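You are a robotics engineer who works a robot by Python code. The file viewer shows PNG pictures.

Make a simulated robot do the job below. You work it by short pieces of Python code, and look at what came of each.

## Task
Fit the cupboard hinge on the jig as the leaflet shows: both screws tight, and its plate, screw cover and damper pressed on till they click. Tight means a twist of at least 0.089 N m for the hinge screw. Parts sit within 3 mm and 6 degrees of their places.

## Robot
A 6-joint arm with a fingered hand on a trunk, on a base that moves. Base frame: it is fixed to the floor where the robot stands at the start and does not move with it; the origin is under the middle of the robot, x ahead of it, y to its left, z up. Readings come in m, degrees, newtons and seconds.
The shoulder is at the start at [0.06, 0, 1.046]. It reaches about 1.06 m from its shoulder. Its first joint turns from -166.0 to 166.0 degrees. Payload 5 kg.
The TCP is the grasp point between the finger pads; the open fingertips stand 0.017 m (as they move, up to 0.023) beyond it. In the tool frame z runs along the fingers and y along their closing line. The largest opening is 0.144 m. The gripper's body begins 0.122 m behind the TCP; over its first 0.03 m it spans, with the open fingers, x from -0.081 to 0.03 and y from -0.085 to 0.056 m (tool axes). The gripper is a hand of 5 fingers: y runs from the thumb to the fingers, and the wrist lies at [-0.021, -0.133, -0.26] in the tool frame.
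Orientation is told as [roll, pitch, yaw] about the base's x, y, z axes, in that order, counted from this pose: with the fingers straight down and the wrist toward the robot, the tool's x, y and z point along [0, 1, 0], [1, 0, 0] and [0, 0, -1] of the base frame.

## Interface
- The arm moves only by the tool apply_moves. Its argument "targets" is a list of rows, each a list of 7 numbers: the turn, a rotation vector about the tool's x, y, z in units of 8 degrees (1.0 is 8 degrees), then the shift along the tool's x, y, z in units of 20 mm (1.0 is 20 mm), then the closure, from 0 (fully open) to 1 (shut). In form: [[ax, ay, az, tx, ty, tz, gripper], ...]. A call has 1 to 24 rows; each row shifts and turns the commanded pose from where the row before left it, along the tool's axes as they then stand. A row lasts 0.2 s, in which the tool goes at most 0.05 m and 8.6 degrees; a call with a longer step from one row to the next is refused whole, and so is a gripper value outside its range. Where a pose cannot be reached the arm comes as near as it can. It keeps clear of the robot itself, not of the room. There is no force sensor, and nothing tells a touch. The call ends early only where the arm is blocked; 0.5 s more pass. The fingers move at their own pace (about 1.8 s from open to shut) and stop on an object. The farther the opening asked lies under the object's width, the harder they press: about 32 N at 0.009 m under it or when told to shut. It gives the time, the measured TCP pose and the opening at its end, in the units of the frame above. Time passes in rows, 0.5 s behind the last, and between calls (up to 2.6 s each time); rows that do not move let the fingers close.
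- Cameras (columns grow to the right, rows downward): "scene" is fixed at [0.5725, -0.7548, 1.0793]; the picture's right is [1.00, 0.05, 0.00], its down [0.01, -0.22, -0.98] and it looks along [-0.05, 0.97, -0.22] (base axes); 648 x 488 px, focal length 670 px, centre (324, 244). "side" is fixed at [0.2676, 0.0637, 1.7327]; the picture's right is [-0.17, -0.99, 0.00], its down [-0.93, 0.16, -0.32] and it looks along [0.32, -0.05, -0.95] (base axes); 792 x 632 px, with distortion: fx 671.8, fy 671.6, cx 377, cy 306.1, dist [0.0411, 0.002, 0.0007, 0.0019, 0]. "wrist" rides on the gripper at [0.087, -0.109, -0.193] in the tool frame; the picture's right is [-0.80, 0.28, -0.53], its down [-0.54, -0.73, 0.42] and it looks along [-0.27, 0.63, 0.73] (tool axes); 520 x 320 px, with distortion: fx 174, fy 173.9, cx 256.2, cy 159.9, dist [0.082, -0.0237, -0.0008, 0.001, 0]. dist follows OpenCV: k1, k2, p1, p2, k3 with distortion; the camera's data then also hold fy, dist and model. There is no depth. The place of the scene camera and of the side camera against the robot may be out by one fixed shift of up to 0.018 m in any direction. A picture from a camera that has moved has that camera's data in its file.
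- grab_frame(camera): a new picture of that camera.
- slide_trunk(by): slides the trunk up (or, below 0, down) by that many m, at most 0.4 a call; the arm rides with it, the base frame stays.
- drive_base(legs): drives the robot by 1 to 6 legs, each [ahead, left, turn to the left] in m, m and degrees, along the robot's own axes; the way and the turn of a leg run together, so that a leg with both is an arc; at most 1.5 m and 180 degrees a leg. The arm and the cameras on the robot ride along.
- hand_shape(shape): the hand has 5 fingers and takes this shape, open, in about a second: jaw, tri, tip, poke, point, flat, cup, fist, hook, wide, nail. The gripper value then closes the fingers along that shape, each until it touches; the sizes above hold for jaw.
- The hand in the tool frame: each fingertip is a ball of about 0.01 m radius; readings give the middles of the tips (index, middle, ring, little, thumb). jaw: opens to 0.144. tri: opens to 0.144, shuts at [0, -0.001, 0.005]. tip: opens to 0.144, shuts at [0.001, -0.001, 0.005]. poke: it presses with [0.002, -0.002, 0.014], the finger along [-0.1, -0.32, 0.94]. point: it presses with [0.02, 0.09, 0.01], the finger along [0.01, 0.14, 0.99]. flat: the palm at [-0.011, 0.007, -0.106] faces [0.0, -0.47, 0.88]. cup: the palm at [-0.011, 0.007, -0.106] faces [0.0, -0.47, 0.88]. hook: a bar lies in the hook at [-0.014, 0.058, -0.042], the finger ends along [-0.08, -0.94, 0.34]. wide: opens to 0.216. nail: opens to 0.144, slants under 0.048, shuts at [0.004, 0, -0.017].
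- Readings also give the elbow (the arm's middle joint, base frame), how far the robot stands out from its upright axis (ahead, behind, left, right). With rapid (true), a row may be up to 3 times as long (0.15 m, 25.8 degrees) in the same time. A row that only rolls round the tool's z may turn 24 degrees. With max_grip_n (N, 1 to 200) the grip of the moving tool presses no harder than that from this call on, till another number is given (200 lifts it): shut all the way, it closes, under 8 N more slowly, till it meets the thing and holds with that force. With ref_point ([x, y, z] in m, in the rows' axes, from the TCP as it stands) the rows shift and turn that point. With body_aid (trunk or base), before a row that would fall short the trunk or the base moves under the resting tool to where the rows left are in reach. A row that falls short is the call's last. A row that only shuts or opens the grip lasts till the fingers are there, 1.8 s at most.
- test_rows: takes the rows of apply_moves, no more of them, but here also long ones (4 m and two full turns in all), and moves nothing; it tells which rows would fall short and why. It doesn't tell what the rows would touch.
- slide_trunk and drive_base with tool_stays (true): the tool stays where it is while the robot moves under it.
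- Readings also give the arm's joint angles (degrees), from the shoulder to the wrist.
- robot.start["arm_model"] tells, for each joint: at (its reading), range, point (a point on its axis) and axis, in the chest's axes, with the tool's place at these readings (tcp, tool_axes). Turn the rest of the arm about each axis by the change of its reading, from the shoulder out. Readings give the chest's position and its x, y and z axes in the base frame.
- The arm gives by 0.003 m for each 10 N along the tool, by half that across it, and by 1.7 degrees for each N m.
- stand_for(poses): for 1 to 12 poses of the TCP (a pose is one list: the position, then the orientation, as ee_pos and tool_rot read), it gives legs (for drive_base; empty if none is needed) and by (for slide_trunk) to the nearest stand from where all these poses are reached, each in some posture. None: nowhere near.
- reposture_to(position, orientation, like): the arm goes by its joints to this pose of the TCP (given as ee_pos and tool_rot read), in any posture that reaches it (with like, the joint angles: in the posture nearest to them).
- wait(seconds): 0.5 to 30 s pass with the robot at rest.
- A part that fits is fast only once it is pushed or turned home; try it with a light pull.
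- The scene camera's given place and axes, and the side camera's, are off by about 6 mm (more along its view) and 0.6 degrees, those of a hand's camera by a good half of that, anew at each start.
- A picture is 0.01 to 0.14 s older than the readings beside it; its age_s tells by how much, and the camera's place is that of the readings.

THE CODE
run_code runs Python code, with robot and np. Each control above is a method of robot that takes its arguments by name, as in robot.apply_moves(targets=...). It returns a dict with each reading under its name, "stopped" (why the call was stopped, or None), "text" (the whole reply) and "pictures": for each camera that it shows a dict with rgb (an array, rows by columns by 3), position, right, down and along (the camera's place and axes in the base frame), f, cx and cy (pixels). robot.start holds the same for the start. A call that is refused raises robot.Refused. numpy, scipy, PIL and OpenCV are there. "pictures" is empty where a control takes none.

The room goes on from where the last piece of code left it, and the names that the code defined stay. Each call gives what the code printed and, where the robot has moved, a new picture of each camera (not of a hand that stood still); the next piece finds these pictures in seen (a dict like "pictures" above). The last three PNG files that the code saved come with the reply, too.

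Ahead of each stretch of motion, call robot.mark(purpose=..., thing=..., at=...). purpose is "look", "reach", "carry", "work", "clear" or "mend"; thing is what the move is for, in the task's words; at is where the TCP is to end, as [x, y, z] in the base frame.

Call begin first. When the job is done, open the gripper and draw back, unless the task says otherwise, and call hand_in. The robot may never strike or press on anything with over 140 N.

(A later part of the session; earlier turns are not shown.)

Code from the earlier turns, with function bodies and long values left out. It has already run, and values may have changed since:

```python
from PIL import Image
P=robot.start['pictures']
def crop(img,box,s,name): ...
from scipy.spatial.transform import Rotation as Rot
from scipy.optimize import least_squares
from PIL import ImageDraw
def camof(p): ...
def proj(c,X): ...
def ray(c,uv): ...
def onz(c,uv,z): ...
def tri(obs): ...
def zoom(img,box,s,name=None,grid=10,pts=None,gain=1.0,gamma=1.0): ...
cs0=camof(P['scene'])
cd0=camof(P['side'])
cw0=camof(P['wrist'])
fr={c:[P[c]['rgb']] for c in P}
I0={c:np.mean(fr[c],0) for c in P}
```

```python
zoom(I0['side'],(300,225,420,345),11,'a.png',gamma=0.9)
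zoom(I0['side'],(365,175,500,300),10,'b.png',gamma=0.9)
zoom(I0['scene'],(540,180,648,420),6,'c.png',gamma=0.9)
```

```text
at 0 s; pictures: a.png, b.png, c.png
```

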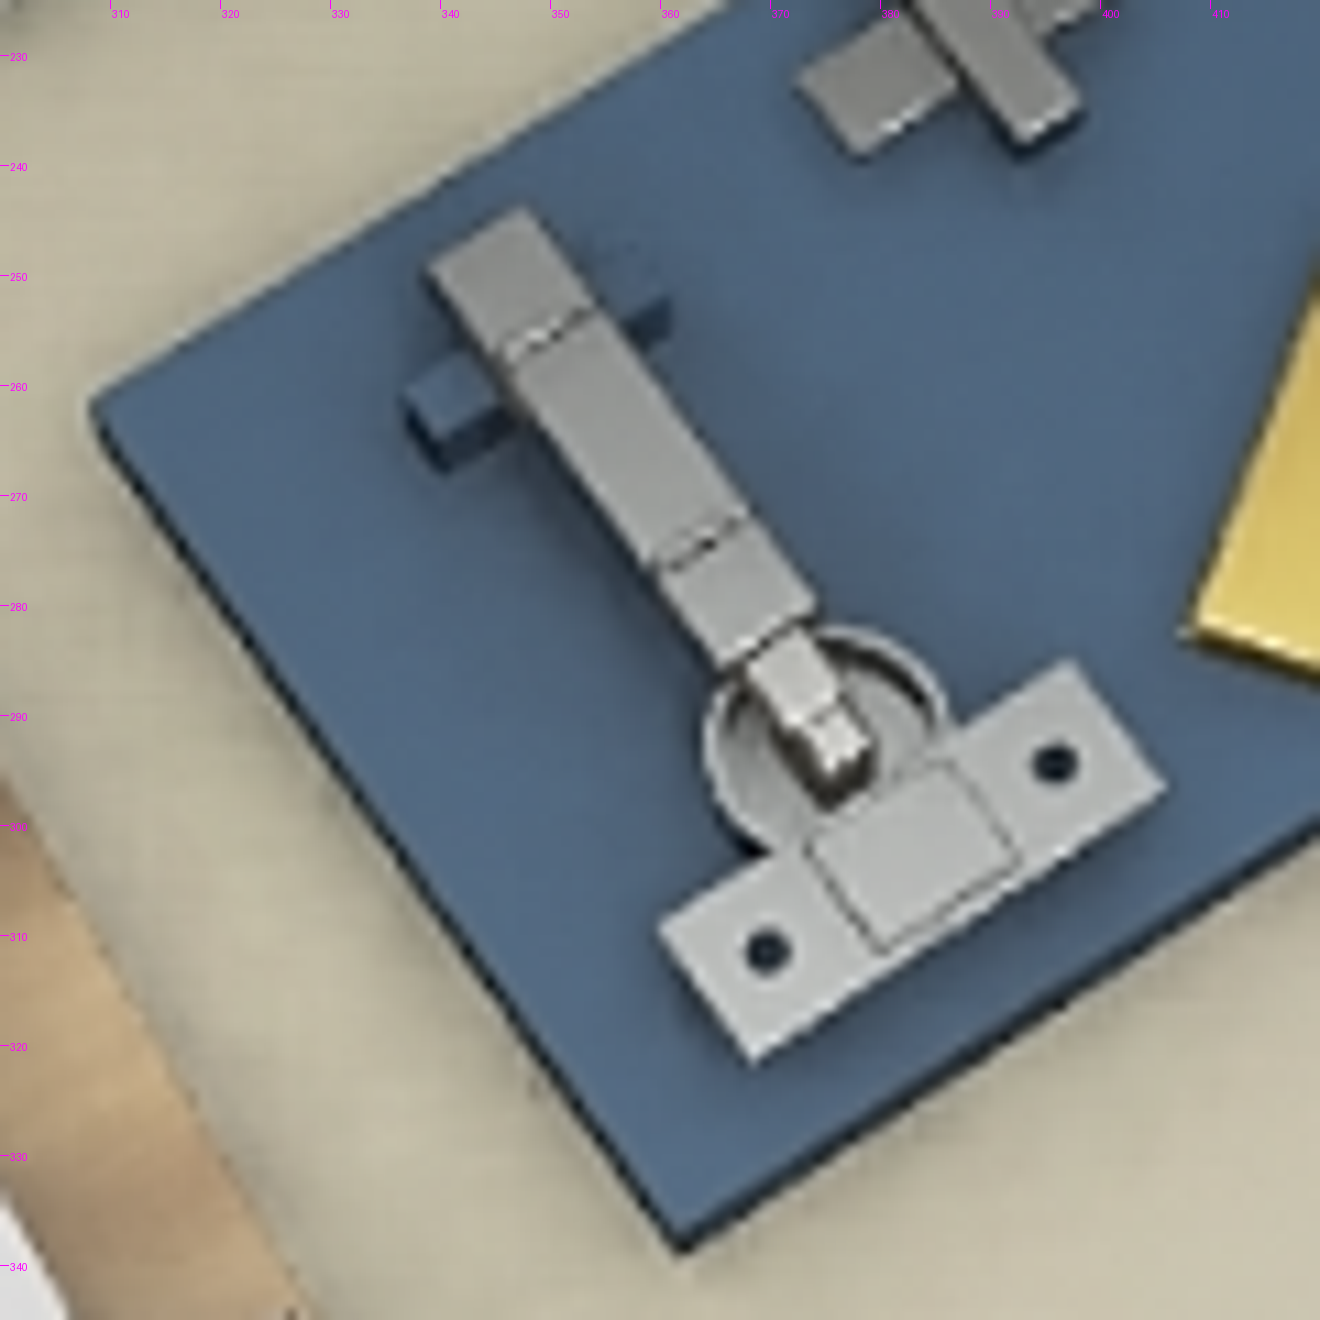

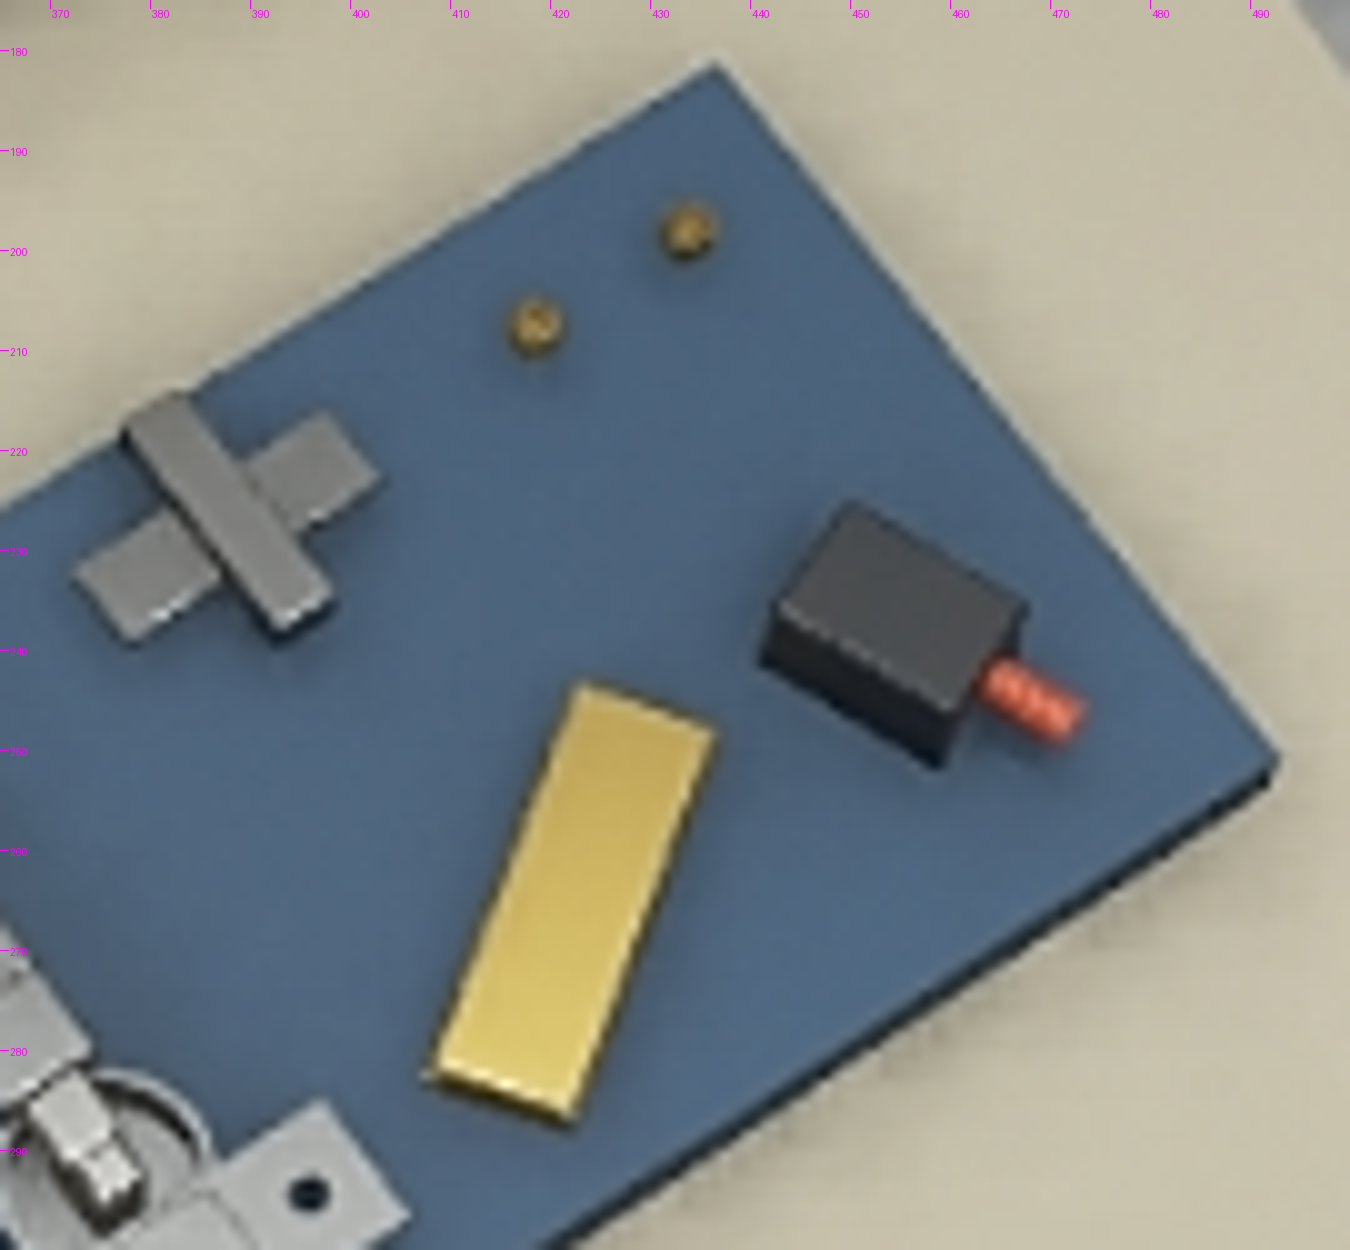

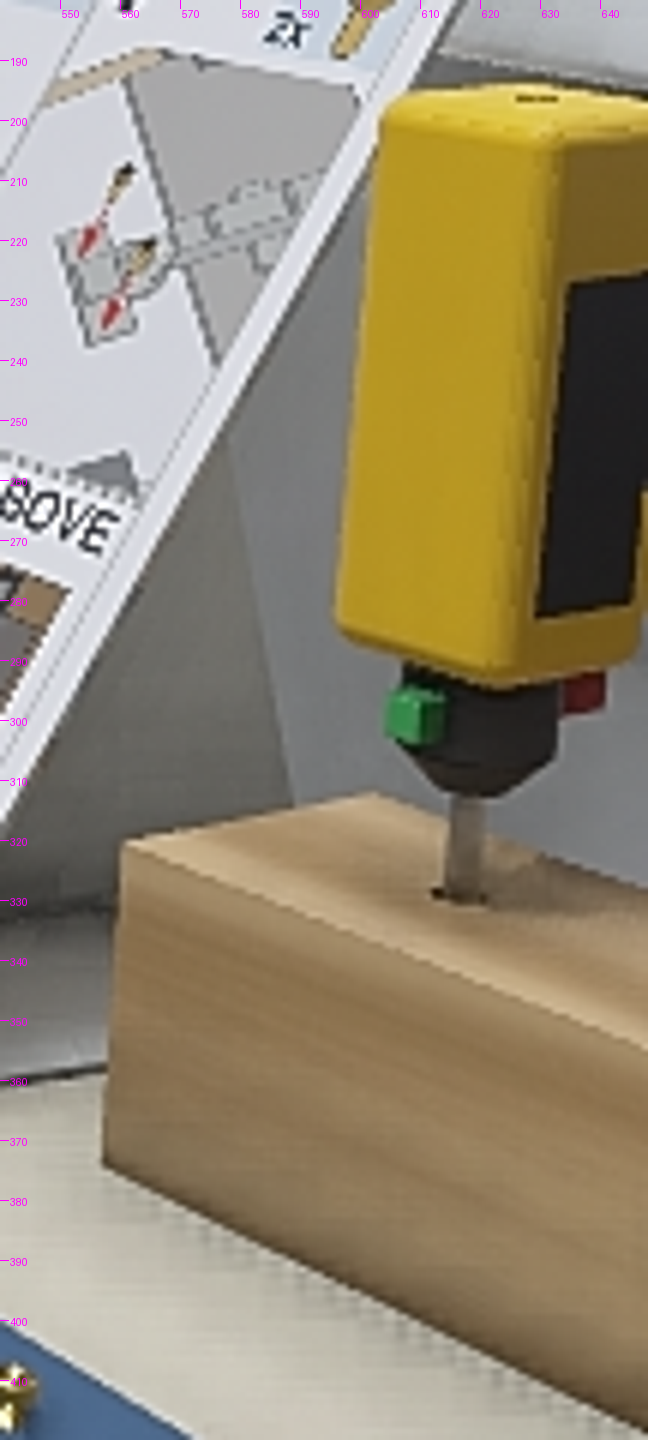

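```python
R0=np.array([[0,1,0],[1,0,0],[0,0,-1.]]).T   # columns: tool x,y,z
def Rtool(rpy): return Rot.from_euler('xyz',rpy,degrees=True).as_matrix()@R0
def rpyof(R): return Rot.from_matrix(R@R0.T).as_euler('xyz',degrees=True)
OBS=[]  # (view,name,u,v,sigma)
def add(view,d,s=0.5):
    for k,v in d.items():
        OBS[:]=[o for o in OBS if not(o[0]==view and o[1]==k)]
        OBS.append((view,k,v[0],v[1],v[2] if len(v)>2 else s))
add('side',dict(WNR=(335.8,397.0),WNL=(183.4,484.2),WFL=(145.0,402.6),WFR=(293.4,322.4),GFR=(263.4,268.8),GFL=(117,345.2),cup=(227.8,375.0,.3),SL=(218.8,395.3,.3),SR=(248.9,378.6,.3),PL=(199.0,344.1,.3),PR=(218.7,333.5,.3),BNR=(356.6,393.4),BNL=(170.2,500.4),BFR=(280,261),
 TFL=(308,261.6),TNL=(361.8,337.5),TFR=(436.6,181.2),TNR=(493.1,250.7),
 hFL=(359.7,309.4),hNL=(368.4,321.7),hNR=(406.2,296.5),hFR=(397.3,284.7),hHL=(369.8,311.5,.3),hHR=(395.9,294.4,.3),aFL=(338.8,248.8),aFR=(347.5,243.5),aNL=(365.6,285.7),aNR=(374.5,280),
 d1=(450,224.7),d2=(468,235.5),d3=(460,246.2),d4=(442.6,235.3),s1=(418.6,207.3),s2=(433.9,197.9),
 pFL=(377.4,217),pFR=(383.2,214),pNL=(393,238),pNR=(398.5,234.7),wRF=(397.6,215.9),wRN=(403.3,222.7),wLF=(372.3,232.2),wLN=(378,239.3),
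 c1=(423,243),c2=(436.8,248.3),c3=(422.5,286.5),c4=(408.2,281.8),
 Ytop=(295+364/7,30+241/7),Yhole=(295+399/7,30+708/7),Rtop=(295+699/7,30+133/7),Rhole=(295+693/7,30+508/7),KNL=(295+312/7,30+945/7),KFL=(295+122/7,30+732/7),KNR=(295+968/7,30+492/7),KNLb=(295+327/7,30+1097/7)))
add('scene',dict(WNL=(243.3,284.2),WNR=(278.0,331.4),WFL=(318.0,277.7),cup=(326.5,298.5,.3),SL=(309.3,295.5),SR=(319.1,304.4),BNR=(279.2,353.4),BNL=(237.1,292.4),WFR=(368.8,320.7),GFR=(432.9,313.8),GFL=(371.5,273,1),PL=(360.8,291.8),PR=(368.1,297.4),BFR=(446.8,332.7),
 TNL=(342.8,358.7),TNR=(450.8,453.7),TFR=(578.0,423.3),hNL=(357.2,353.0),hNR=(382.5,374.3),hFR=(401.2,370.5),hFL=(374.7,350.1),hHR=(387.6,368.2),hHL=(369.7,353.7),aFR=(459,342),aFL=(451.8,338),aNR=(407.5,350.5),aNL=(400.3,346.2),
 d1=(489,404.2),d2=(470.3,414.0),d3=(451.2,406.8),d4=(470.3,396.7),s1=(523.2,397.8),s2=(542,409.5),pNL=(470.5,375),pNR=(476.6,378.6),pFR=(508,372.3),pFL=(502,369),wRN=(495.6,388.4),wRF=(508,386.3),
 c1=(463,394.5),c3=(396.3,387.5),c4=(405.5,380.7),c2=(455,402),
 Ytop=(540+537/6,180+97/6),Yhole=(540+460/6,180+895/6),KNL=(540+123/6,180+842/6),KFL=(540+375/6,180+793/6),KNLb=(540+103/6,180+1163/6)))
add('w0',dict(WNR=(9.7,88.3),WFR=(47.3,46.7),GFR=(68.8,23.3),BNR=(36.3,104.7),BFR=(88.3,36.3),TFL=(103.3,49),TNL=(84.3,90),TNR=(198,123),TFR=(200.7,88.5),hHL=(104.7,84.3),hHR=(130.3,92.5),s1=(183.3,85.5),s2=(193.5,89.2),Yhole=(1097/6,222/6),Rhole=(1252/6,298/6),Rtop=(1326/6,62/6),KNR=(1338/6,378/6),KNLb=(963/6,328/6)))
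for k in sorted(set(o[1] for o in OBS)):
    ob=[({'side':cd0,'scene':cs0}[o[0]],o[2:4]) for o in OBS if o[1]==k and o[0]!='w0']
    if len(ob)==2:
        X,e=tri(ob); w=[o for o in OBS if o[1]==k and o[0]=='w0']
        print(k,X,np.round(np.ravel(e),1), (proj(cw0,X)-w[0][2:4]).round(1) if w else '')
```

```text
BFR [0.6979 0.147  0.7505] [-0.4 -2.1 -2.2  0.9] [5.9 5.2]
BNL [0.3645 0.3437 0.7462] [-0.9 -2.6 -2.2  0.4] 
BNR [0.4697 0.0616 0.7494] [-0.9 -2.6 -3.   0.7] [5.3 6.3]
GFL [0.5964 0.3996 0.7684] [-0.6 -2.3 -1.8  0.7] 
GFR [0.6806 0.1722 0.7698] [-0.4 -2.  -2.   0.8] [7.1 5.4]
KFL [0.8785 0.0643 0.8107] [-0.1 -2.5 -2.8  1.4] 
KNL [0.817  0.0302 0.8109] [-0.1 -2.3 -2.7  1.3] 
KNLb [0.8177 0.0304 0.7413] [-0.2 -2.4 -3.1  1.3] [4.5 5.6]
PL [0.5772 0.2802 0.7691] [-0.5 -2.1 -1.9  0.6] 
PR [0.5886 0.2499 0.7693] [-0.5 -2.  -1.9  0.6] 
SL [0.4958 0.2585 0.7685] [-0.6 -2.1 -2.   0.6] 
SR [0.5135 0.2131 0.7684] [-0.7 -2.4 -2.3  0.7] 
TFR [ 0.7937 -0.124   0.7549] [-0.1 -2.2 -3.4  1.4] [4.3 4. ]
TNL [0.5527 0.0401 0.7523] [-0.8 -2.7 -3.2  1. ] [6.4 6.1]
TNR [ 0.658  -0.1876  0.754 ] [-0.5 -2.4 -3.9  1.3] [4.8 4.9]
WFL [0.5033 0.3638 0.7686] [-0.6 -2.2 -1.8  0.5] 
WFR [0.5875 0.1379 0.7696] [-0.6 -2.3 -2.4  0.8] [6.9 6. ]
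WNL [0.3804 0.318  0.7685] [-0.8 -2.4 -2.1  0.4] 
WNR [0.4652 0.0921 0.7686] [-0.8 -2.3 -2.6  0.6] [7.1 7.1]
Yhole [0.8734 0.0016 0.811 ] [-0.  -2.1 -2.6  1.2] [4.2 4.9]
Ytop [0.8743 0.0026 0.9674] [ 0.1 -1.6 -1.7  1. ] 
aFL [0.691  0.0525 0.7779] [-0.4 -2.1 -2.4  0.9] 
aFR [0.6977 0.0379 0.7782] [-0.4 -2.2 -2.6  1. ] 
aNL [0.6242 0.0217 0.7777] [-0.5 -2.2 -2.6  0.9] 
aNR [0.6315 0.0068 0.7779] [-0.5 -2.4 -3.   1.1] 
c1 [ 0.6855 -0.0798  0.763 ] [-0.4 -2.2 -3.   1.1] 
c2 [ 0.6735 -0.0994  0.7633] [-0.5 -2.6 -3.7  1.4] 
c3 [ 0.6144 -0.0651  0.7628] [-0.6 -2.4 -3.3  1.1] 
c4 [ 0.6259 -0.0449  0.762 ] [-0.6 -2.4 -3.2  1.1] 
cup [0.5236 0.2428 0.7687] [-0.6 -2.2 -2.1  0.6] 
d1 [ 0.704  -0.1258  0.7746] [-0.3 -2.1 -3.1  1.2] 
d2 [ 0.6812 -0.1495  0.7752] [-0.4 -2.3 -3.6  1.3] 
d3 [ 0.6653 -0.1335  0.7747] [-0.4 -2.1 -3.1  1.1] 
d4 [ 0.6878 -0.1106  0.7752] [-0.3 -2.1 -3.   1.1] 
hFL [0.5929 0.0363 0.7661] [-0.7 -2.6 -3.1  1. ] 
hFR [ 0.6222 -0.0271  0.7667] [-0.6 -2.4 -3.1  1. ] 
hHL [0.5865 0.0218 0.767 ] [-0.7 -2.5 -3.   1. ] [6.2 5.6]
hHR [ 0.6068 -0.0221  0.7671] [-0.6 -2.3 -3.   1. ] [5.8 5.4]
hNL [0.5712 0.0265 0.7658] [-0.7 -2.4 -2.9  0.9] 
hNR [ 0.6007 -0.0371  0.766 ] [-0.5 -2.1 -2.7  0.9] 
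pFL [ 0.7401 -0.0164  0.7665] [-0.3 -2.  -2.6  1.1] 
pFR [ 0.7443 -0.0265  0.7666] [-0.3 -2.4 -3.1  1.3] 
pNL [ 0.7006 -0.0345  0.766 ] [-0.4 -2.2 -2.9  1.1] 
pNR [ 0.7054 -0.0441  0.7657] [-0.4 -2.5 -3.4  1.3] 
s1 [ 0.7481 -0.0848  0.7629] [-0.2 -2.2 -3.2  1.3] [4.8 4. ]
s2 [ 0.7605 -0.1122  0.7632] [-0.2 -2.3 -3.4  1.4] [4.4 4.1]
wRF [ 0.7401 -0.0493  0.7597] [-0.3 -2.1 -2.9  1.2] 
wRN [ 0.7257 -0.056   0.7603] [-0.2 -1.7 -2.3  0.9]
at 0 s; pictures: none, as the robot has not moved
```

```python
st=robot.start
def tips(r): return np.array(r['ee_pos'])+np.array(r['fingertips'])@Rtool(r['tool_rot']).T
T=tips(st)
zoom(I0['scene'],(140,130,280,260),9,'a.png',pts=proj(cs0,T),gamma=0.7)
zoom(I0['side'],(650,230,792,480),5,'b.png',pts=proj(cd0,T),gamma=0.8)
zoom(I0['wrist'],(200,90,380,300),6,'c.png',pts=proj(cw0,T),gamma=0.7)
print(proj(cs0,T),proj(cd0,T),proj(cw0,T))
```

```text
[[227.7231 212.6611]
 [221.543  221.2786]
 [215.0986 219.3954]
 [200.4245 180.3257]
 [-14.1443 210.4446]] [[662.2059 283.1004]
 [682.7827 279.5452]
 [703.8653 274.2332]
 [736.2559 264.3826]
 [719.0769 422.6609]] [[263.3246 152.4475]
 [274.6077 160.6744]
 [286.816  166.1868]
 [308.4381 168.4333]
 [231.0225 267.415 ]]
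at 0 s; pictures: a.png, b.png, c.png
```

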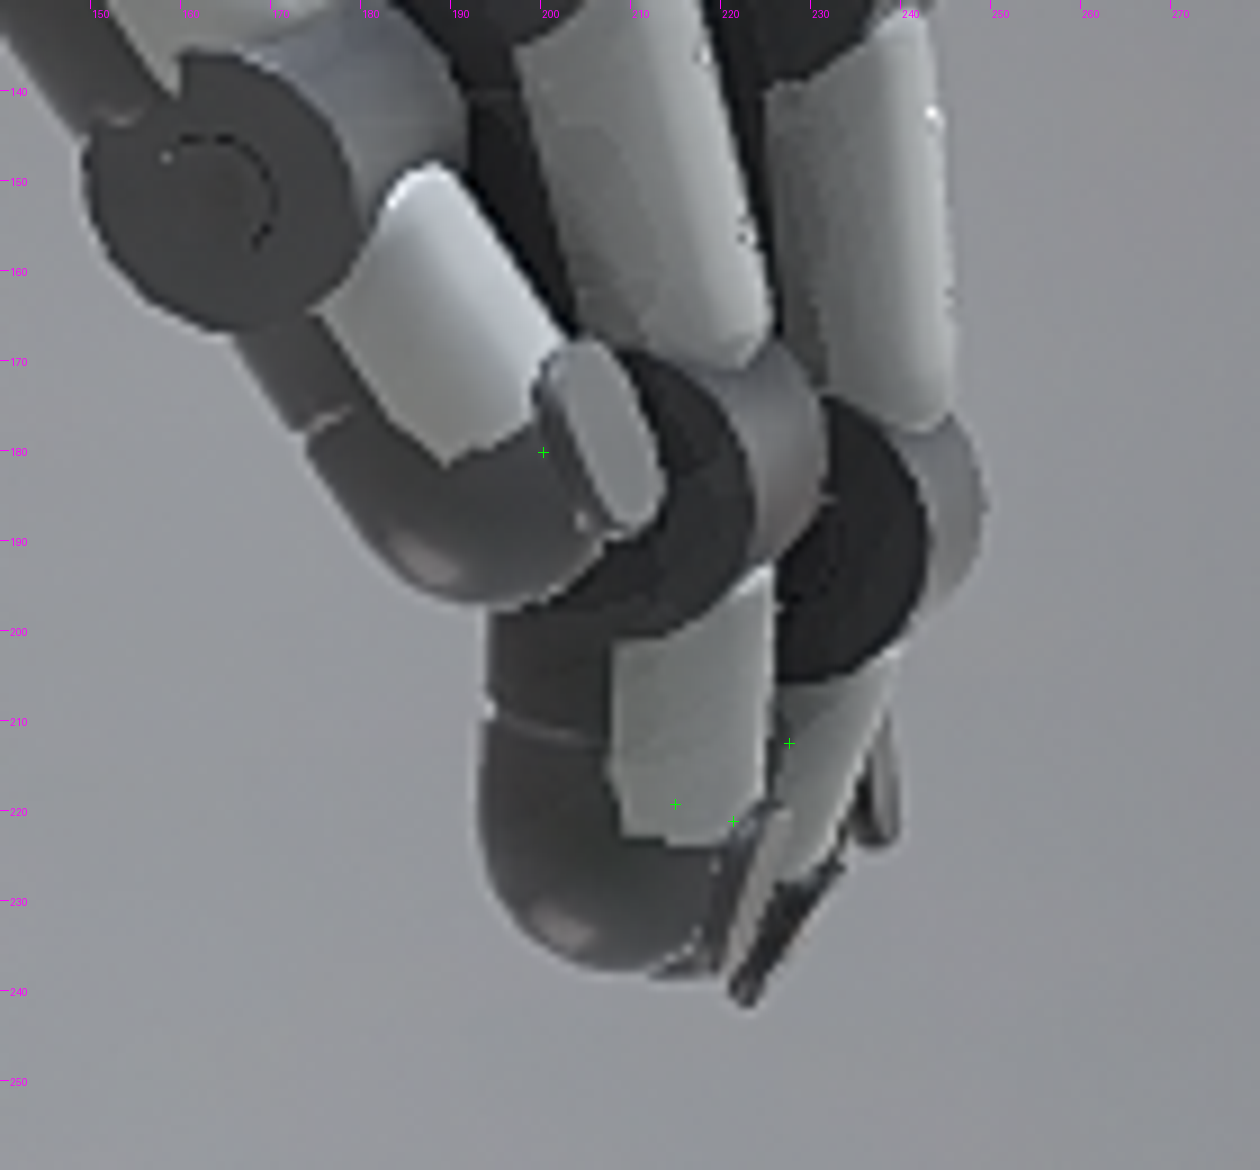

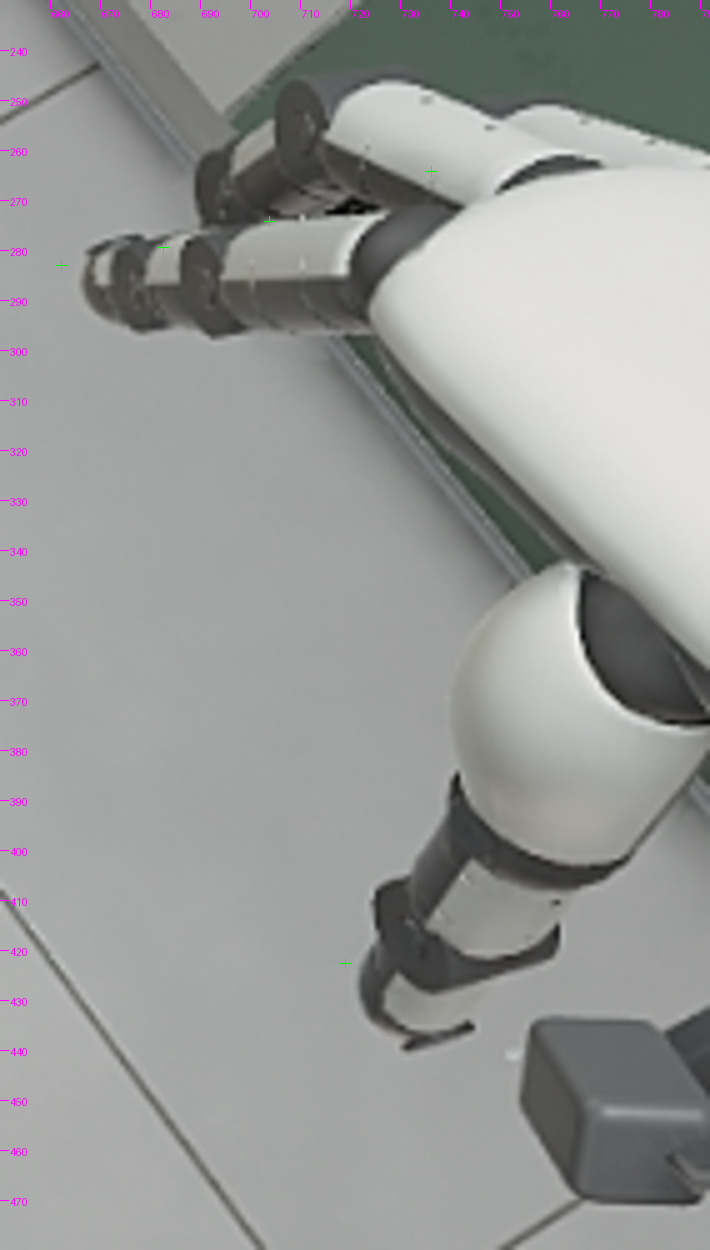

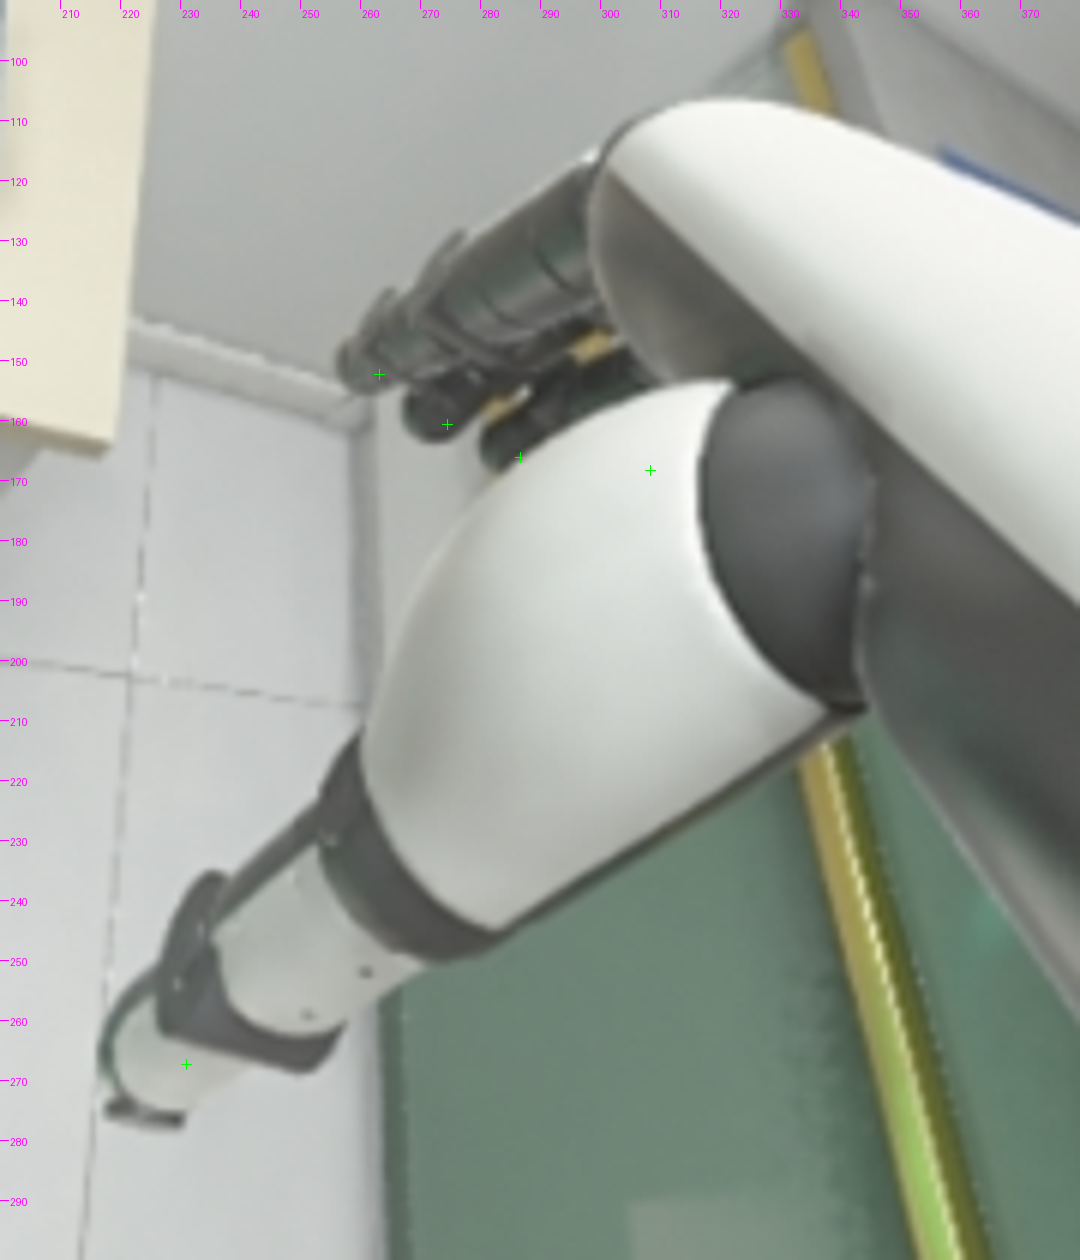

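```python
from scipy.sparse import lil_matrix
POSE={'w0':(np.array(st['ee_pos']),Rtool(st['tool_rot']))}
# nominal wrist mount
p,R=POSE['w0']; MC0=R.T@(cw0['C']-p); MR0=cw0['R']@R
print(MC0,MR0)
KN=[] # known point obs: (cam,posekey,toolpoint,u,v,sig)
ft=np.array(st['fingertips'])
KN+= [('scene','w0',ft[2],209,222,1.5),('scene','w0',ft[3],193.5,181.5,1.5),('side','w0',ft[0],674.5,286,1.2),('side','w0',ft[4],731.5,427.5,1.2),
      ('wrist','w0',ft[0],261.8,150,.7),('wrist','w0',ft[1],272.8,158.2,.7),('wrist','w0',ft[2],285.5,164,1),('wrist','w0',ft[4],227.5,265.3,1.2)]
TOBS=[] # tool-fixed unknown points: (cam,posekey,name,u,v,sig)
PLANES=[['WNR','WNL','WFL','WFR','GFR','GFL','cup','SL','SR','PL','PR'],['BNR','BNL','BFR'],['TFL','TNL','TFR','TNR'],['hFL','hNL','hNR','hFR','hHL','hHR'],['aFL','aFR','aNL','aNR'],['d1','d2','d3','d4'],['s1','s2'],['pFL','pFR','pNL','pNR'],['wRF','wRN','wLF','wLN'],['c1','c2','c3','c4'],['Yhole','Rhole','KNL','KFL','KNR']]
VERT=[('Ytop','Yhole',.001),('Rtop','Rhole',.001),('KNL','KNLb',.0003)]
PT={}; TP={}; CAL=np.zeros(21); DP={}
def pert(c,d):
    c=dict(c); c['C']=c['C']+d[:3]; c['R']=Rot.from_rotvec(d[3:6]).as_matrix()@c['R']; return c
def cams(cal):
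    s=np.r_[cal[:3],0,0,0]
    return pert(cs0,cal[3:9]+s),pert(cd0,cal[9:15]+s),MC0+cal[15:18],Rot.from_rotvec(cal[18:21]).as_matrix()@MR0
def wcam(p,R,MC=None,MR=None):
    if MC is None: _,_,MC,MR=cams(CAL)
    c=dict(cw0); c['C']=p+R@MC; c['R']=MR@R.T; return c
def BA(verbose=True,sp=0.0004,sr=0.0015):
    global CAL,cs,cd
    names=sorted(set(o[1] for o in OBS)); tn=sorted(set(o[2] for o in TOBS)); pk=sorted(POSE)
    s_,d_,MC,MR=cams(CAL)
    def getc(v): return s_ if v=='scene' else d_ if v=='side' else wcam(*POSE[v],MC,MR)
    for n in names:
        if n not in PT:
            ob=[(getc(o[0]),o[2:4]) for o in OBS if o[1]==n]
            PT[n]=tri(ob)[0] if len(ob)>1 else onz(ob[0][0],ob[0][1],0.76)
    for n in tn: TP.setdefault(n,np.zeros(3))
    x0=np.r_[CAL,np.concatenate([DP.get(k,np.zeros(6)) for k in pk]),np.concatenate([PT[n] for n in names]+[TP[n] for n in tn])]
    ni={n:i for i,n in enumerate(names)}; ti={n:i+len(names) for i,n in enumerate(tn)}
    views=sorted(set(o[0] for o in OBS)); VO={v:[o for o in OBS if o[0]==v] for v in views}
    VI={v:np.array([ni[o[1]] for o in VO[v]]) for v in views}; VU={v:np.array([o[2:5] for o in VO[v]],float) for v in views}
    sig=np.r_[[.01]*3,[.005]*3,[.008]*3,[.005]*3,[.008]*3,[.003]*3,[.005]*3]
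    def unpack(x):
        cal=x[:21]; dp=x[21:21+6*len(pk)].reshape(-1,6); X=x[21+6*len(pk):].reshape(-1,3); return cal,dp,X
    def res(x,split=False):
        cal,dp,X=unpack(x); s_,d_,MC,MR=cams(cal)
        Rm=Rot.from_rotvec(dp[:,3:]).as_matrix()
        ps={k:(POSE[k][0]+dp[i,:3],Rm[i]@POSE[k][1]) for i,k in enumerate(pk)}
        cc={k:wcam(*ps[k],MC,MR) for k in pk}; cc['scene']=s_; cc['side']=d_
        out=[]; det=[]
        for v in views:
            e=np.atleast_2d(proj(cc[v],X[VI[v]]))-VU[v][:,:2]; out.append((e/VU[v][:,2:]).ravel())
            if split: det+=[(v,o[1],ee,o[4]) for o,ee in zip(VO[v],e)]
        for cam,k,tp,u,v,s in KN+TOBS:
            q=X[ti[tp]] if isinstance(tp,str) else tp
            e=proj(cc[k if cam=='wrist' else cam],ps[k][0]+ps[k][1]@q)-[u,v]; out.append(e/s)
            if split: det.append((cam+':'+k,str(tp),e,s))
        if split: return det
        for g in PLANES:
            z=X[[ni[n] for n in g if n in ni],2]; out.append((z-z.mean())/.0001)
        for a,b,s in VERT: out.append((X[ni[a],:2]-X[ni[b],:2])/s)
        out.append(cal/sig); out.append((dp/np.r_[[sp]*3,[sr]*3]).ravel())
        return np.concatenate(out)
    r=least_squares(res,x0,x_scale=0.001,method='lm')
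    cal,dp,X=unpack(r.x); CAL=cal.copy()
    for n in names: PT[n]=X[ni[n]].copy()
    for n in tn: TP[n]=X[ti[n]].copy()
    for i,k in enumerate(pk): DP[k]=dp[i].copy()
    cs,cd,_,_=cams(CAL)
    cov=np.linalg.pinv(r.jac.T@r.jac); sd=np.sqrt(np.diag(cov))[21+6*len(pk):].reshape(-1,3)
    global SD; SD={n:sd[ni[n]] for n in names}
    if verbose:
        print('chi2',2*r.cost,'n',len(r.fun)-len(x0)); print('shift',CAL[:3]*1e3,'scene',CAL[3:6]*1e3,np.degrees(CAL[6:9]),'side',CAL[9:12]*1e3,np.degrees(CAL[12:15]),'wrist',CAL[15:18]*1e3,np.degrees(CAL[18:21]))
        for v,n,e,s in res(r.x,True):
            if np.abs(e).max()>1.8*s: print('  big',v,n,e.round(1))
BA()
for n in PT: print(n,PT[n],(SD[n]*1e3).round(1))
```

```text
[ 0.0888 -0.1103 -0.194 ] [[-0.7963  0.2837 -0.5343]
 [-0.542  -0.7269  0.4218]
 [-0.2687  0.6254  0.7325]]
chi2 60.60819526034394 n 151
shift [ 2.3452  6.0227 -2.4374] scene [0.9048 2.4066 0.8382] [-0.1387  0.2226 -0.3101] side [-0.3185 -0.9009 -1.4475] [-0.2522  0.4335  0.1752] wrist [-4.4412 -0.6303 -0.5692] [ 0.2428  0.1117 -0.1138]
BFR [0.7004 0.1592 0.7501] [2.7 2.8 2.2]
BNL [0.3663 0.3518 0.7501] [2.4 3.8 2.2]
BNR [0.4728 0.0717 0.7501] [1.7 2.2 2.2]
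GFL [0.5976 0.4102 0.7702] [3.1 4.1 2.1]
GFR [0.6827 0.1843 0.7702] [2.7 2.9 2.1]
KFL [0.8823 0.0779 0.8094] [3.4 2.6 1.9]
KNL [0.821  0.0438 0.8094] [3.  2.4 1.9]
KNLb [0.8211 0.0438 0.7403] [3.  2.4 2.3]
KNR [ 0.9121 -0.1218  0.8094] [3.2 2.1 1.9]
PL [0.5791 0.2911 0.7702] [2.6 3.4 2.1]
PR [0.5906 0.261  0.7702] [2.5 3.2 2.1]
Rhole [ 0.9182 -0.0587  0.8094] [3.3 2.2 1.9]
Rtop [ 0.9178 -0.0577  0.9354] [3.3 2.1 1.9]
SL [0.4978 0.2687 0.7702] [2.3 3.2 2.1]
SR [0.5154 0.2235 0.7702] [2.2 3.  2.1]
TFL [0.6915 0.1158 0.7526] [2.6 2.6 2. ]
TFR [ 0.798  -0.1103  0.7526] [2.6 1.9 2. ]
TNL [0.5555 0.0519 0.7526] [1.9 2.2 2. ]
TNR [ 0.6619 -0.1744  0.7526] [1.8 1.5 2. ]
WFL [0.5049 0.3738 0.7702] [2.7 3.9 2.1]
WFR [0.5898 0.1493 0.7702] [2.2 2.7 2.1]
WNL [0.3824 0.3271 0.7702] [2.3 3.6 2.1]
WNR [0.4678 0.1027 0.7702] [1.8 2.4 2.1]
Yhole [0.8775 0.0152 0.8094] [3.2 2.3 1.9]
Ytop [0.878  0.0154 0.9664] [3.1 2.3 1.4]
aFL [0.6938 0.0649 0.7776] [2.4 2.3 1.9]
aFR [0.7007 0.0505 0.7776] [2.4 2.3 1.9]
aNL [0.627  0.0337 0.7776] [2.1 2.1 1.9]
aNR [0.6345 0.019  0.7776] [2.1 2.1 1.9]
c1 [ 0.6888 -0.067   0.762 ] [2.1 1.9 1.9]
c2 [ 0.6772 -0.0864  0.762 ] [2.  1.8 1.9]
c3 [ 0.6176 -0.0527  0.762 ] [1.8 1.8 1.9]
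c4 [ 0.629  -0.0328  0.762 ] [1.9 1.9 1.9]
cup [0.5256 0.2533 0.7702] [2.3 3.1 2.1]
d1 [ 0.7075 -0.113   0.7736] [2.1 1.8 1.9]
d2 [ 0.685  -0.1364  0.7736] [2.  1.7 1.9]
d3 [ 0.6688 -0.1208  0.7736] [1.9 1.7 1.9]
d4 [ 0.6914 -0.0975  0.7736] [2.1 1.8 1.9]
hFL [0.5956 0.048  0.7665] [2.  2.2 1.9]
hFR [ 0.6252 -0.0149  0.7665] [2.  2.  1.9]
hHL [0.5893 0.0337 0.7665] [1.9 2.  1.9]
hHR [ 0.6098 -0.0098  0.7665] [1.9 1.9 1.9]
hNL [0.5739 0.038  0.7665] [1.9 2.1 1.9]
hNR [ 0.6035 -0.0253  0.7664] [1.8 1.9 1.9]
pFL [ 0.7434 -0.0033  0.7652] [2.5 2.2 2. ]
pFR [ 0.7479 -0.0132  0.7652] [2.5 2.1 2. ]
pNL [ 0.7039 -0.0217  0.7652] [2.3 2.  2. ]
pNR [ 0.7088 -0.0314  0.7651] [2.3 2.  2. ]
s1 [ 0.7517 -0.0716  0.7613] [2.4 1.9 2. ]
s2 [ 0.7644 -0.0988  0.7614] [2.5 1.9 2. ]
wLF [0.7221 0.0084 0.7587] [2.6 2.2 2. ]
wLN [0.7085 0.0015 0.7587] [2.5 2.2 2. ]
wRF [ 0.7435 -0.0362  0.7587] [2.5 2.1 2. ]
wRN [ 0.729  -0.0427  0.7587] [2.4 2.  2. ]
at 0 s; pictures: none, as the robot has not moved
```

```python
AM=st['arm_model']; q0=np.array(AM['at']); JP=np.array(AM['point']); JA=np.array(AM['axis']); RNG=np.array(AM['range'])
CH=np.array(st['chest position'])
def FK(q,ch=None):
    R=np.eye(3); t=np.zeros(3); pts=[]
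    for i in range(7):
        pts.append(R@JP[i]+t)
        if i==2: continue
        Ri=Rot.from_rotvec(JA[i]/np.linalg.norm(JA[i])*np.radians(q[i]-q0[i])).as_matrix()
        t=t+R@(JP[i]-Ri@JP[i]); R=R@Ri
    ch=CH if ch is None else ch
    return R@np.array(AM['tcp'])+t+ch,R@np.array(AM['tool_axes']).T,np.array(pts)+ch
def IK(p,R,q,ch=None):
    idx=[0,1,3,4,5,6]
    def f(x):
        qq=np.array(q,float); qq[idx]=x; a,b,_=FK(qq,ch); return np.r_[a-p,0.2*Rot.from_matrix(b@R.T).as_rotvec()]
    r=least_squares(f,np.clip(np.array(q,float)[idx],RNG[idx,0]+.1,RNG[idx,1]-.1),bounds=(RNG[idx,0],RNG[idx,1])); qq=np.array(q,float); qq[idx]=r.x
    return qq,np.linalg.norm(r.fun)
def track(p0,r0,p1,r1,q,n=12,ch=None):
    for s in np.linspace(0,1,n+1)[1:]:
        q,e=IK(np.array(p0)*(1-s)+np.array(p1)*s,Rtool(np.array(r0)*(1-s)+np.array(r1)*s),q,ch)
    return q,e
seq=[('start',st['ee_pos'],0),('plate',(0.726,-0.017,0.768),25),('plate set',(0.585,0.276,0.79),21),('hinge',(0.645,0.033,0.778),115),('hinge set',(0.55,0.263,0.785),111),
('screw',(0.752,-0.072,0.75),25),('screw set',(0.498,0.269,0.77),21),('screw',(0.752,-0.072,0.75),115),('screw set',(0.498,0.269,0.77),111),('driver',(0.878,0.015,0.92),118),('driver up',(0.878,0.015,1.0),118),('drive',(0.498,0.269,0.95),111),('driver',(0.878,0.015,0.92),28),('drive',(0.498,0.269,0.95),21),('cover',(0.653,-0.06,0.76),60),('damper',(0.688,-0.117,0.77),136),('damper set',(0.585,0.276,0.80),111)]
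q=q0.copy()
for (n0,p0,y0),(n1,p1,y1) in zip(seq,seq[1:]):
    q,e=track(p0,[0,0,y0],p1,[0,0,y1],q); print(n1,y1,q.round(0),round(e,4),FK(q)[2][3].round(2))
```

```text
plate 25 [  9.  38.   0.  98.  54.  27. -94.] 0.0 [ 0.31 -0.04  1.3 ]
plate set 21 [-27.  24.   0. 119.  97.  -4. -90.] 0.0 [0.22 0.08 1.35]
hinge 115 [   7.   52.    0.   72.    3.   95. -163.] 0.0 [ 0.36 -0.04  1.23]
hinge set 111 [ -15.   39.    0.   95.   24.   71. -143.] 0.0 [0.3  0.06 1.3 ]
screw 25 [ 14.  45.   0.  89.  49.  31. -95.] 0.0 [ 0.33 -0.07  1.27]
screw set 21 [ -27.   18.    0.  132.  164.    7. -162.] 0.0195 [0.19 0.07 1.37]
screw 115 [  14.   85.    0.   14.  -16.  127. -172.] 0.0131 [ 0.41 -0.08  1.04]
screw set 111 [ -17.   34.    0.  105.   30.   64. -145.] 0.0 [0.28 0.07 1.32]
driver 118 [   7.   73.    0.   12.   -6.  116. -158.] 0.0853 [ 0.41 -0.04  1.11]
driver up 118 [   7.   68.    0.   12.   -7.  119. -158.] 0.0956 [ 0.4  -0.04  1.14]
drive 111 [ -17.   18.    0.  100.   16.   83. -135.] 0.0 [0.2  0.04 1.37]
driver 28 [  5.  53.   0.  50.  11.  57. -61.] 0.0 [ 0.36 -0.03  1.23]
drive 21 [-32.  -4.   0. 127. -25.  25.  20.] 0.0 [0.07 0.01 1.4 ]
cover 60 [  19.   41.    0.   95.   36.   57. -131.] 0.0 [ 0.31 -0.08  1.29]
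damper 136 [  12.   60.    0.   56.  -18.  103. -172.] 0.0591 [ 0.38 -0.07  1.19]
damper set 111 [ -15.   42.    0.   86.   21.   75. -140.] 0.0 [0.32 0.07 1.28]
at 0 s; pictures: none, as the robot has not moved
```

```python
for n,uv,z in [('leg R',(478,380),0),('leg L',(252,515),0),('table NR',(574,287),.74),('table NL',(158,531),.74),('green corner',(690,262),0),('green edge',(775,375),0),('skirt',(580,135),0),('leaflet BR',(327,211),.742),('leaflet BL',(86,334),.742),('base front',(437,507),.25)]:
    print(n,onz(cd,uv,z))
cw=wcam(*POSE['w0'])
for uv in [(262,215),(265,315),(262,165),(345,200),(365,315)]: print(uv,onz(cw,uv,0))
print('leaflet top',tri([(cd,(260,31)),(cs,(631,153))]))
def jac(q):
    idx=[0,1,3,4,5,6]; p,R,_=FK(q); J=[]
    for i in idx:
        qq=q.copy(); qq[i]+=.01; a,b,_=FK(qq); J.append(np.r_[a-p,.3*Rot.from_matrix(b@R.T).as_rotvec()]/np.radians(.01))
    return np.linalg.svd(np.array(J))[1][-1]
seq=[('start',st['ee_pos'],0),('plate',(0.726,-0.017,0.768),25),('plate set',(0.585,0.276,0.79),21),('hinge',(0.645,0.033,0.778),115),('hinge set',(0.55,0.263,0.785),111),
('screw',(0.752,-0.072,0.75),70),('screw set',(0.498,0.269,0.77),70),('screw',(0.752,-0.072,0.75),115),('screw set',(0.498,0.269,0.77),111),('driver',(0.878,0.015,0.92),118),('driver up',(0.878,0.015,1.0),118),('drive',(0.498,0.269,0.95),111),('cover',(0.653,-0.06,0.76),60),('cover set',(0.506,0.246,0.78),21),('damper',(0.688,-0.117,0.77),136),('damper set',(0.585,0.276,0.80),111)]
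def evalstand(bx,by,h,dz):
    Rb=Rot.from_euler('z',h,degrees=True).as_matrix(); q=q0.copy(); s2=[seq[0]]+[(n,Rb.T@(np.array(p)-[bx,by,dz]),y-h) for n,p,y in seq[1:]]
    print('stand',bx,by,h,dz)
    for (n0,p0,y0),(n1,p1,y1) in zip(s2,s2[1:]):
        q,e=track(p0,[0,0,y0],p1,[0,0,y1],q,6); print('  ',n1,y1+h,q.round(0),round(e,4),round(jac(q),3))
evalstand(0.2,-0.22,21,0); evalstand(0.2,-0.22,21,-0.08)
```

```text
leg R [ 0.6112 -0.2437  0.    ]
leg L [0.3722 0.3736 0.    ]
table NR [ 0.5858 -0.2882  0.74  ]
table NL [0.3291 0.3738 0.74  ]
green corner [ 0.842  -0.8838  0.    ]
green edge [ 0.5035 -0.9966  0.    ]
skirt [ 1.2851 -0.6931 -0.    ]
leaflet BR [0.7796 0.0742 0.742 ]
leaflet BL [0.6327 0.4659 0.742 ]
base front [ 0.3103 -0.056   0.25  ]
(262, 215) [ 0.8588 -0.888   0.    ]
(265, 315) [ 0.3061 -1.0931  0.    ]
(262, 165) [ 1.2943 -0.7436  0.    ]
(345, 200) [ 1.563  -1.9065  0.    ]
(365, 315) [ 0.5611 -2.077   0.    ]
leaflet top (array([0.9178, 0.1235, 1.0054]), [array([-0.003 ,  0.0763]), array([ 0.066 , -0.0457])])
stand 0.2 -0.22 21 0
   plate 25 [   5.   18.    0.  134.  146.   11. -158.] 0.0 0.023
   plate set 21 [-41.  24.   0. 119. 115. -29. -67.] 0.0 0.052
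   hinge 115 [   7.   28.    0.  115.   28.   65. -151.] 0.0 0.121
   hinge set 111 [ -23.   29.    0.  111.   47.   47. -126.] 0.0 0.089
   screw 70 [  22.   30.    0.  116.   52.   45. -136.] 0.0 0.086
   screw set 70 [ -36.   20.    0.  130.  125.   11. -141.] 0.0 0.021
   screw 115 [  20.   42.    0.   96.   16.   77. -158.] 0.0 0.112
   screw set 111 [ -28.   27.    0.  117.   55.   42. -129.] 0.0 0.078
   driver 118 [  12.   52.    0.   51.   -1.  111. -149.] 0.0 0.064
   driver up 118 [  12.   51.    0.   41.   -8.  124. -150.] 0.0 0.049
   drive 111 [ -28.    9.    0.  112.   29.   58. -105.] 0.0 0.111
   cover 60 [  19.   16.    0.  138.   75.   36. -144.] 0.0 0.064
   cover set 21 [-50.  19.   0. 130. 109. -32. -51.] 0.0 0.057
   damper 136 [  21.   36.    0.  102. -129.  -86.   54.] 0.0 0.114
   damper set 111 [ -21.   32.    0.  104. -112.  -51.   84.] 0.0 0.094
stand 0.2 -0.22 21 -0.08
   plate 25 [  5.   6.   0. 133.  50.   8. -60.] 0.0 0.014
   plate set 21 [-41.  15.   0. 117. -63.  34.  77.] 0.0 0.065
   hinge 115 [   7.   19.    0.  114.   21.   74. -146.] 0.0 0.128
   hinge set 111 [ -23.   21.    0.  110.   36.   54. -117.] 0.0 0.102
   screw 70 [  22.   21.    0.  116.   41.   51. -125.] 0.0 0.099
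   screw set 70 [-36.   9.   0. 129.  51.  11. -66.] 0.0 0.021
   screw 115 [  20.   34.    0.   95.   11.   85. -156.] 0.0 0.114
   screw set 111 [ -28.   18.    0.  116.   42.   47. -116.] 0.0 0.092
   driver 118 [  12.   51.    0.   41.   -8.  124. -150.] 0.0 0.049
   driver up 118 [  12.   61.    0.   12.  -26.  154. -160.] 0.0013 0.0
   drive 111 [-28.   5.   0. 105.  21.  68. -99.] 0.0 0.12
   cover 60 [  19.    4.    0.  138.   54.   40. -122.] 0.0 0.077
   cover set 21 [-49.   8.   0. 128. 130. -37. -72.] 0.0 0.071
   damper 136 [  20.   27.    0.  102.   -4.   94. -172.] 0.009 0.118
   damper set 111 [ -21.   24.    0.  102.   32.   58. -115.] 0.0 0.106
at 0 s; pictures: none, as the robot has not moved
```

```python
JAn=JA/np.maximum(np.linalg.norm(JA,axis=1,keepdims=True),1e-9); IDX=[0,1,3,4,5,6]
def rod(a,t):
    K=np.array([[0,-a[2],a[1]],[a[2],0,-a[0]],[-a[1],a[0],0]]); return np.eye(3)+np.sin(t)*K+(1-np.cos(t))*K@K
TCP0=np.array(AM['tcp']); TA0=np.array(AM['tool_axes']).T
def FKJ(q):
    R=np.eye(3); t=np.zeros(3); ps=[]; ax=[]
    for i in IDX:
        ps.append(R@JP[i]+t); ax.append(R@JAn[i]); Ri=rod(JAn[i],np.radians(q[i]-q0[i])); t=t+R@(JP[i]-Ri@JP[i]); R=R@Ri
    p=R@TCP0+t; ax=np.array(ax); J=np.vstack([np.cross(ax,p-np.array(ps)).T,.3*ax.T]); return p+CH,R@TA0,J
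def IK2(p,R,q):
    q=np.array(q,float)
    for it in range(40):
        a,b,J=FKJ(q); e=np.r_[p-a,.3*Rot.from_matrix(R@b.T).as_rotvec()]
        if np.linalg.norm(e)<1e-4: break
        d=np.degrees(J.T@np.linalg.solve(J@J.T+1e-5*np.eye(6),e)); d*=min(1,10/np.abs(d).max()); q[IDX]+=d
    return q,np.linalg.norm(e),np.linalg.svd(J)[1][-1]
def scan(bx,by,dz,pr=False):
    q=np.array([9,38,0,98,30,40,-90.]); out=[]
    for (n0,p0,y0),(n1,p1,y1) in zip([seq[1]]+seq[1:],seq[1:]):
        ms=1
        for s in np.linspace(0,1,5)[1:]:
            d=dz if not n1.startswith('driver') else max(dz,0)
            q,e,sv=IK2(np.array(p0)*(1-s)+np.array(p1)*s-[bx,by,d],Rtool([0,0,y0*(1-s)+y1*s]),q); ms=min(ms,sv)
        lim=np.min(np.minimum(q-RNG[:,0],RNG[:,1]-q)[IDX]); out.append((ms,lim,e))
        if pr: print('  ',n1,y1,q.round(0),round(e,4),round(ms,3))
    o=np.array(out); return o[:,0].min().round(3),o[:,1].min().round(0),o[:,2].max().round(3)
seq=[s for s in seq if not(s[0].startswith('screw') and s[2]==70)]
for dz in (0,-.1,-.2):
  for bx,by in [(.1,0),(.1,-.1),(.15,-.1),(.1,-.2),(.15,-.2),(.2,-.2),(.1,-.3),(.15,-.3),(.2,-.3),(.2,-.4),(.15,-.4)]:
    print(bx,by,dz,scan(bx,by,dz))
```

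```text
0.1 0 0 (np.float64(0.007), np.float64(-72.0), np.float64(0.062))
0.1 -0.1 0 (np.float64(0.01), np.float64(-106.0), np.float64(0.054))
0.15 -0.1 0 (np.float64(0.002), np.float64(-120.0), np.float64(0.19))
0.1 -0.2 0 (np.float64(0.005), np.float64(-153.0), np.float64(0.121))
0.15 -0.2 0 (np.float64(0.004), np.float64(-119.0), np.float64(0.018))
0.2 -0.2 0 (np.float64(0.011), np.float64(-116.0), np.float64(0.0))
0.1 -0.3 0 (np.float64(0.002), np.float64(-97.0), np.float64(0.077))
0.15 -0.3 0 (np.float64(0.008), np.float64(-482.0), np.float64(0.035))
0.2 -0.3 0 (np.float64(0.015), np.float64(-321.0), np.float64(0.0))
0.2 -0.4 0 (np.float64(0.009), np.float64(-347.0), np.float64(0.026))
0.15 -0.4 0 (np.float64(0.007), np.float64(-477.0), np.float64(0.067))
0.1 0 -0.1 (np.float64(0.007), np.float64(-26.0), np.float64(0.062))
0.1 -0.1 -0.1 (np.float64(0.01), np.float64(-15.0), np.float64(0.054))
0.15 -0.1 -0.1 (np.float64(0.001), np.float64(-118.0), np.float64(0.242))
0.1 -0.2 -0.1 (np.float64(0.002), np.float64(-99.0), np.float64(0.17))
0.15 -0.2 -0.1 (np.float64(0.007), np.float64(-4.0), np.float64(0.018))
0.2 -0.2 -0.1 (np.float64(0.014), np.float64(-4.0), np.float64(0.0))
0.1 -0.3 -0.1 (np.float64(0.005), np.float64(-96.0), np.float64(0.121))
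0.15 -0.3 -0.1 (np.float64(0.01), np.float64(5.0), np.float64(0.035))
0.2 -0.3 -0.1 (np.float64(0.021), np.float64(6.0), np.float64(0.0))
0.2 -0.4 -0.1 (np.float64(0.011), np.float64(14.0), np.float64(0.023))
0.15 -0.4 -0.1 (np.float64(0.016), np.float64(11.0), np.float64(0.062))
0.1 0 -0.2 (np.float64(0.001), np.float64(-118.0), np.float64(0.268))
0.1 -0.1 -0.2 (np.float64(0.006), np.float64(-21.0), np.float64(0.054))
0.15 -0.1 -0.2 (np.float64(0.001), np.float64(-19.0), np.float64(0.013))
0.1 -0.2 -0.2 (np.float64(0.0), np.float64(-94.0), np.float64(0.2))
0.15 -0.2 -0.2 (np.float64(0.0), np.float64(-102.0), np.float64(0.225))
0.2 -0.2 -0.2 (np.float64(0.047), np.float64(-6.0), np.float64(0.0))
0.1 -0.3 -0.2 (np.float64(0.001), np.float64(-91.0), np.float64(0.15))
0.15 -0.3 -0.2 (np.float64(0.01), np.float64(4.0), np.float64(0.035))
0.2 -0.3 -0.2 (np.float64(0.001), np.float64(-108.0), np.float64(0.193))
0.2 -0.4 -0.2 (np.float64(0.008), np.float64(14.0), np.float64(0.023))
0.15 -0.4 -0.2 (np.float64(0.005), np.float64(11.0), np.float64(0.062))
at 0 s; pictures: none, as the robot has not moved
```

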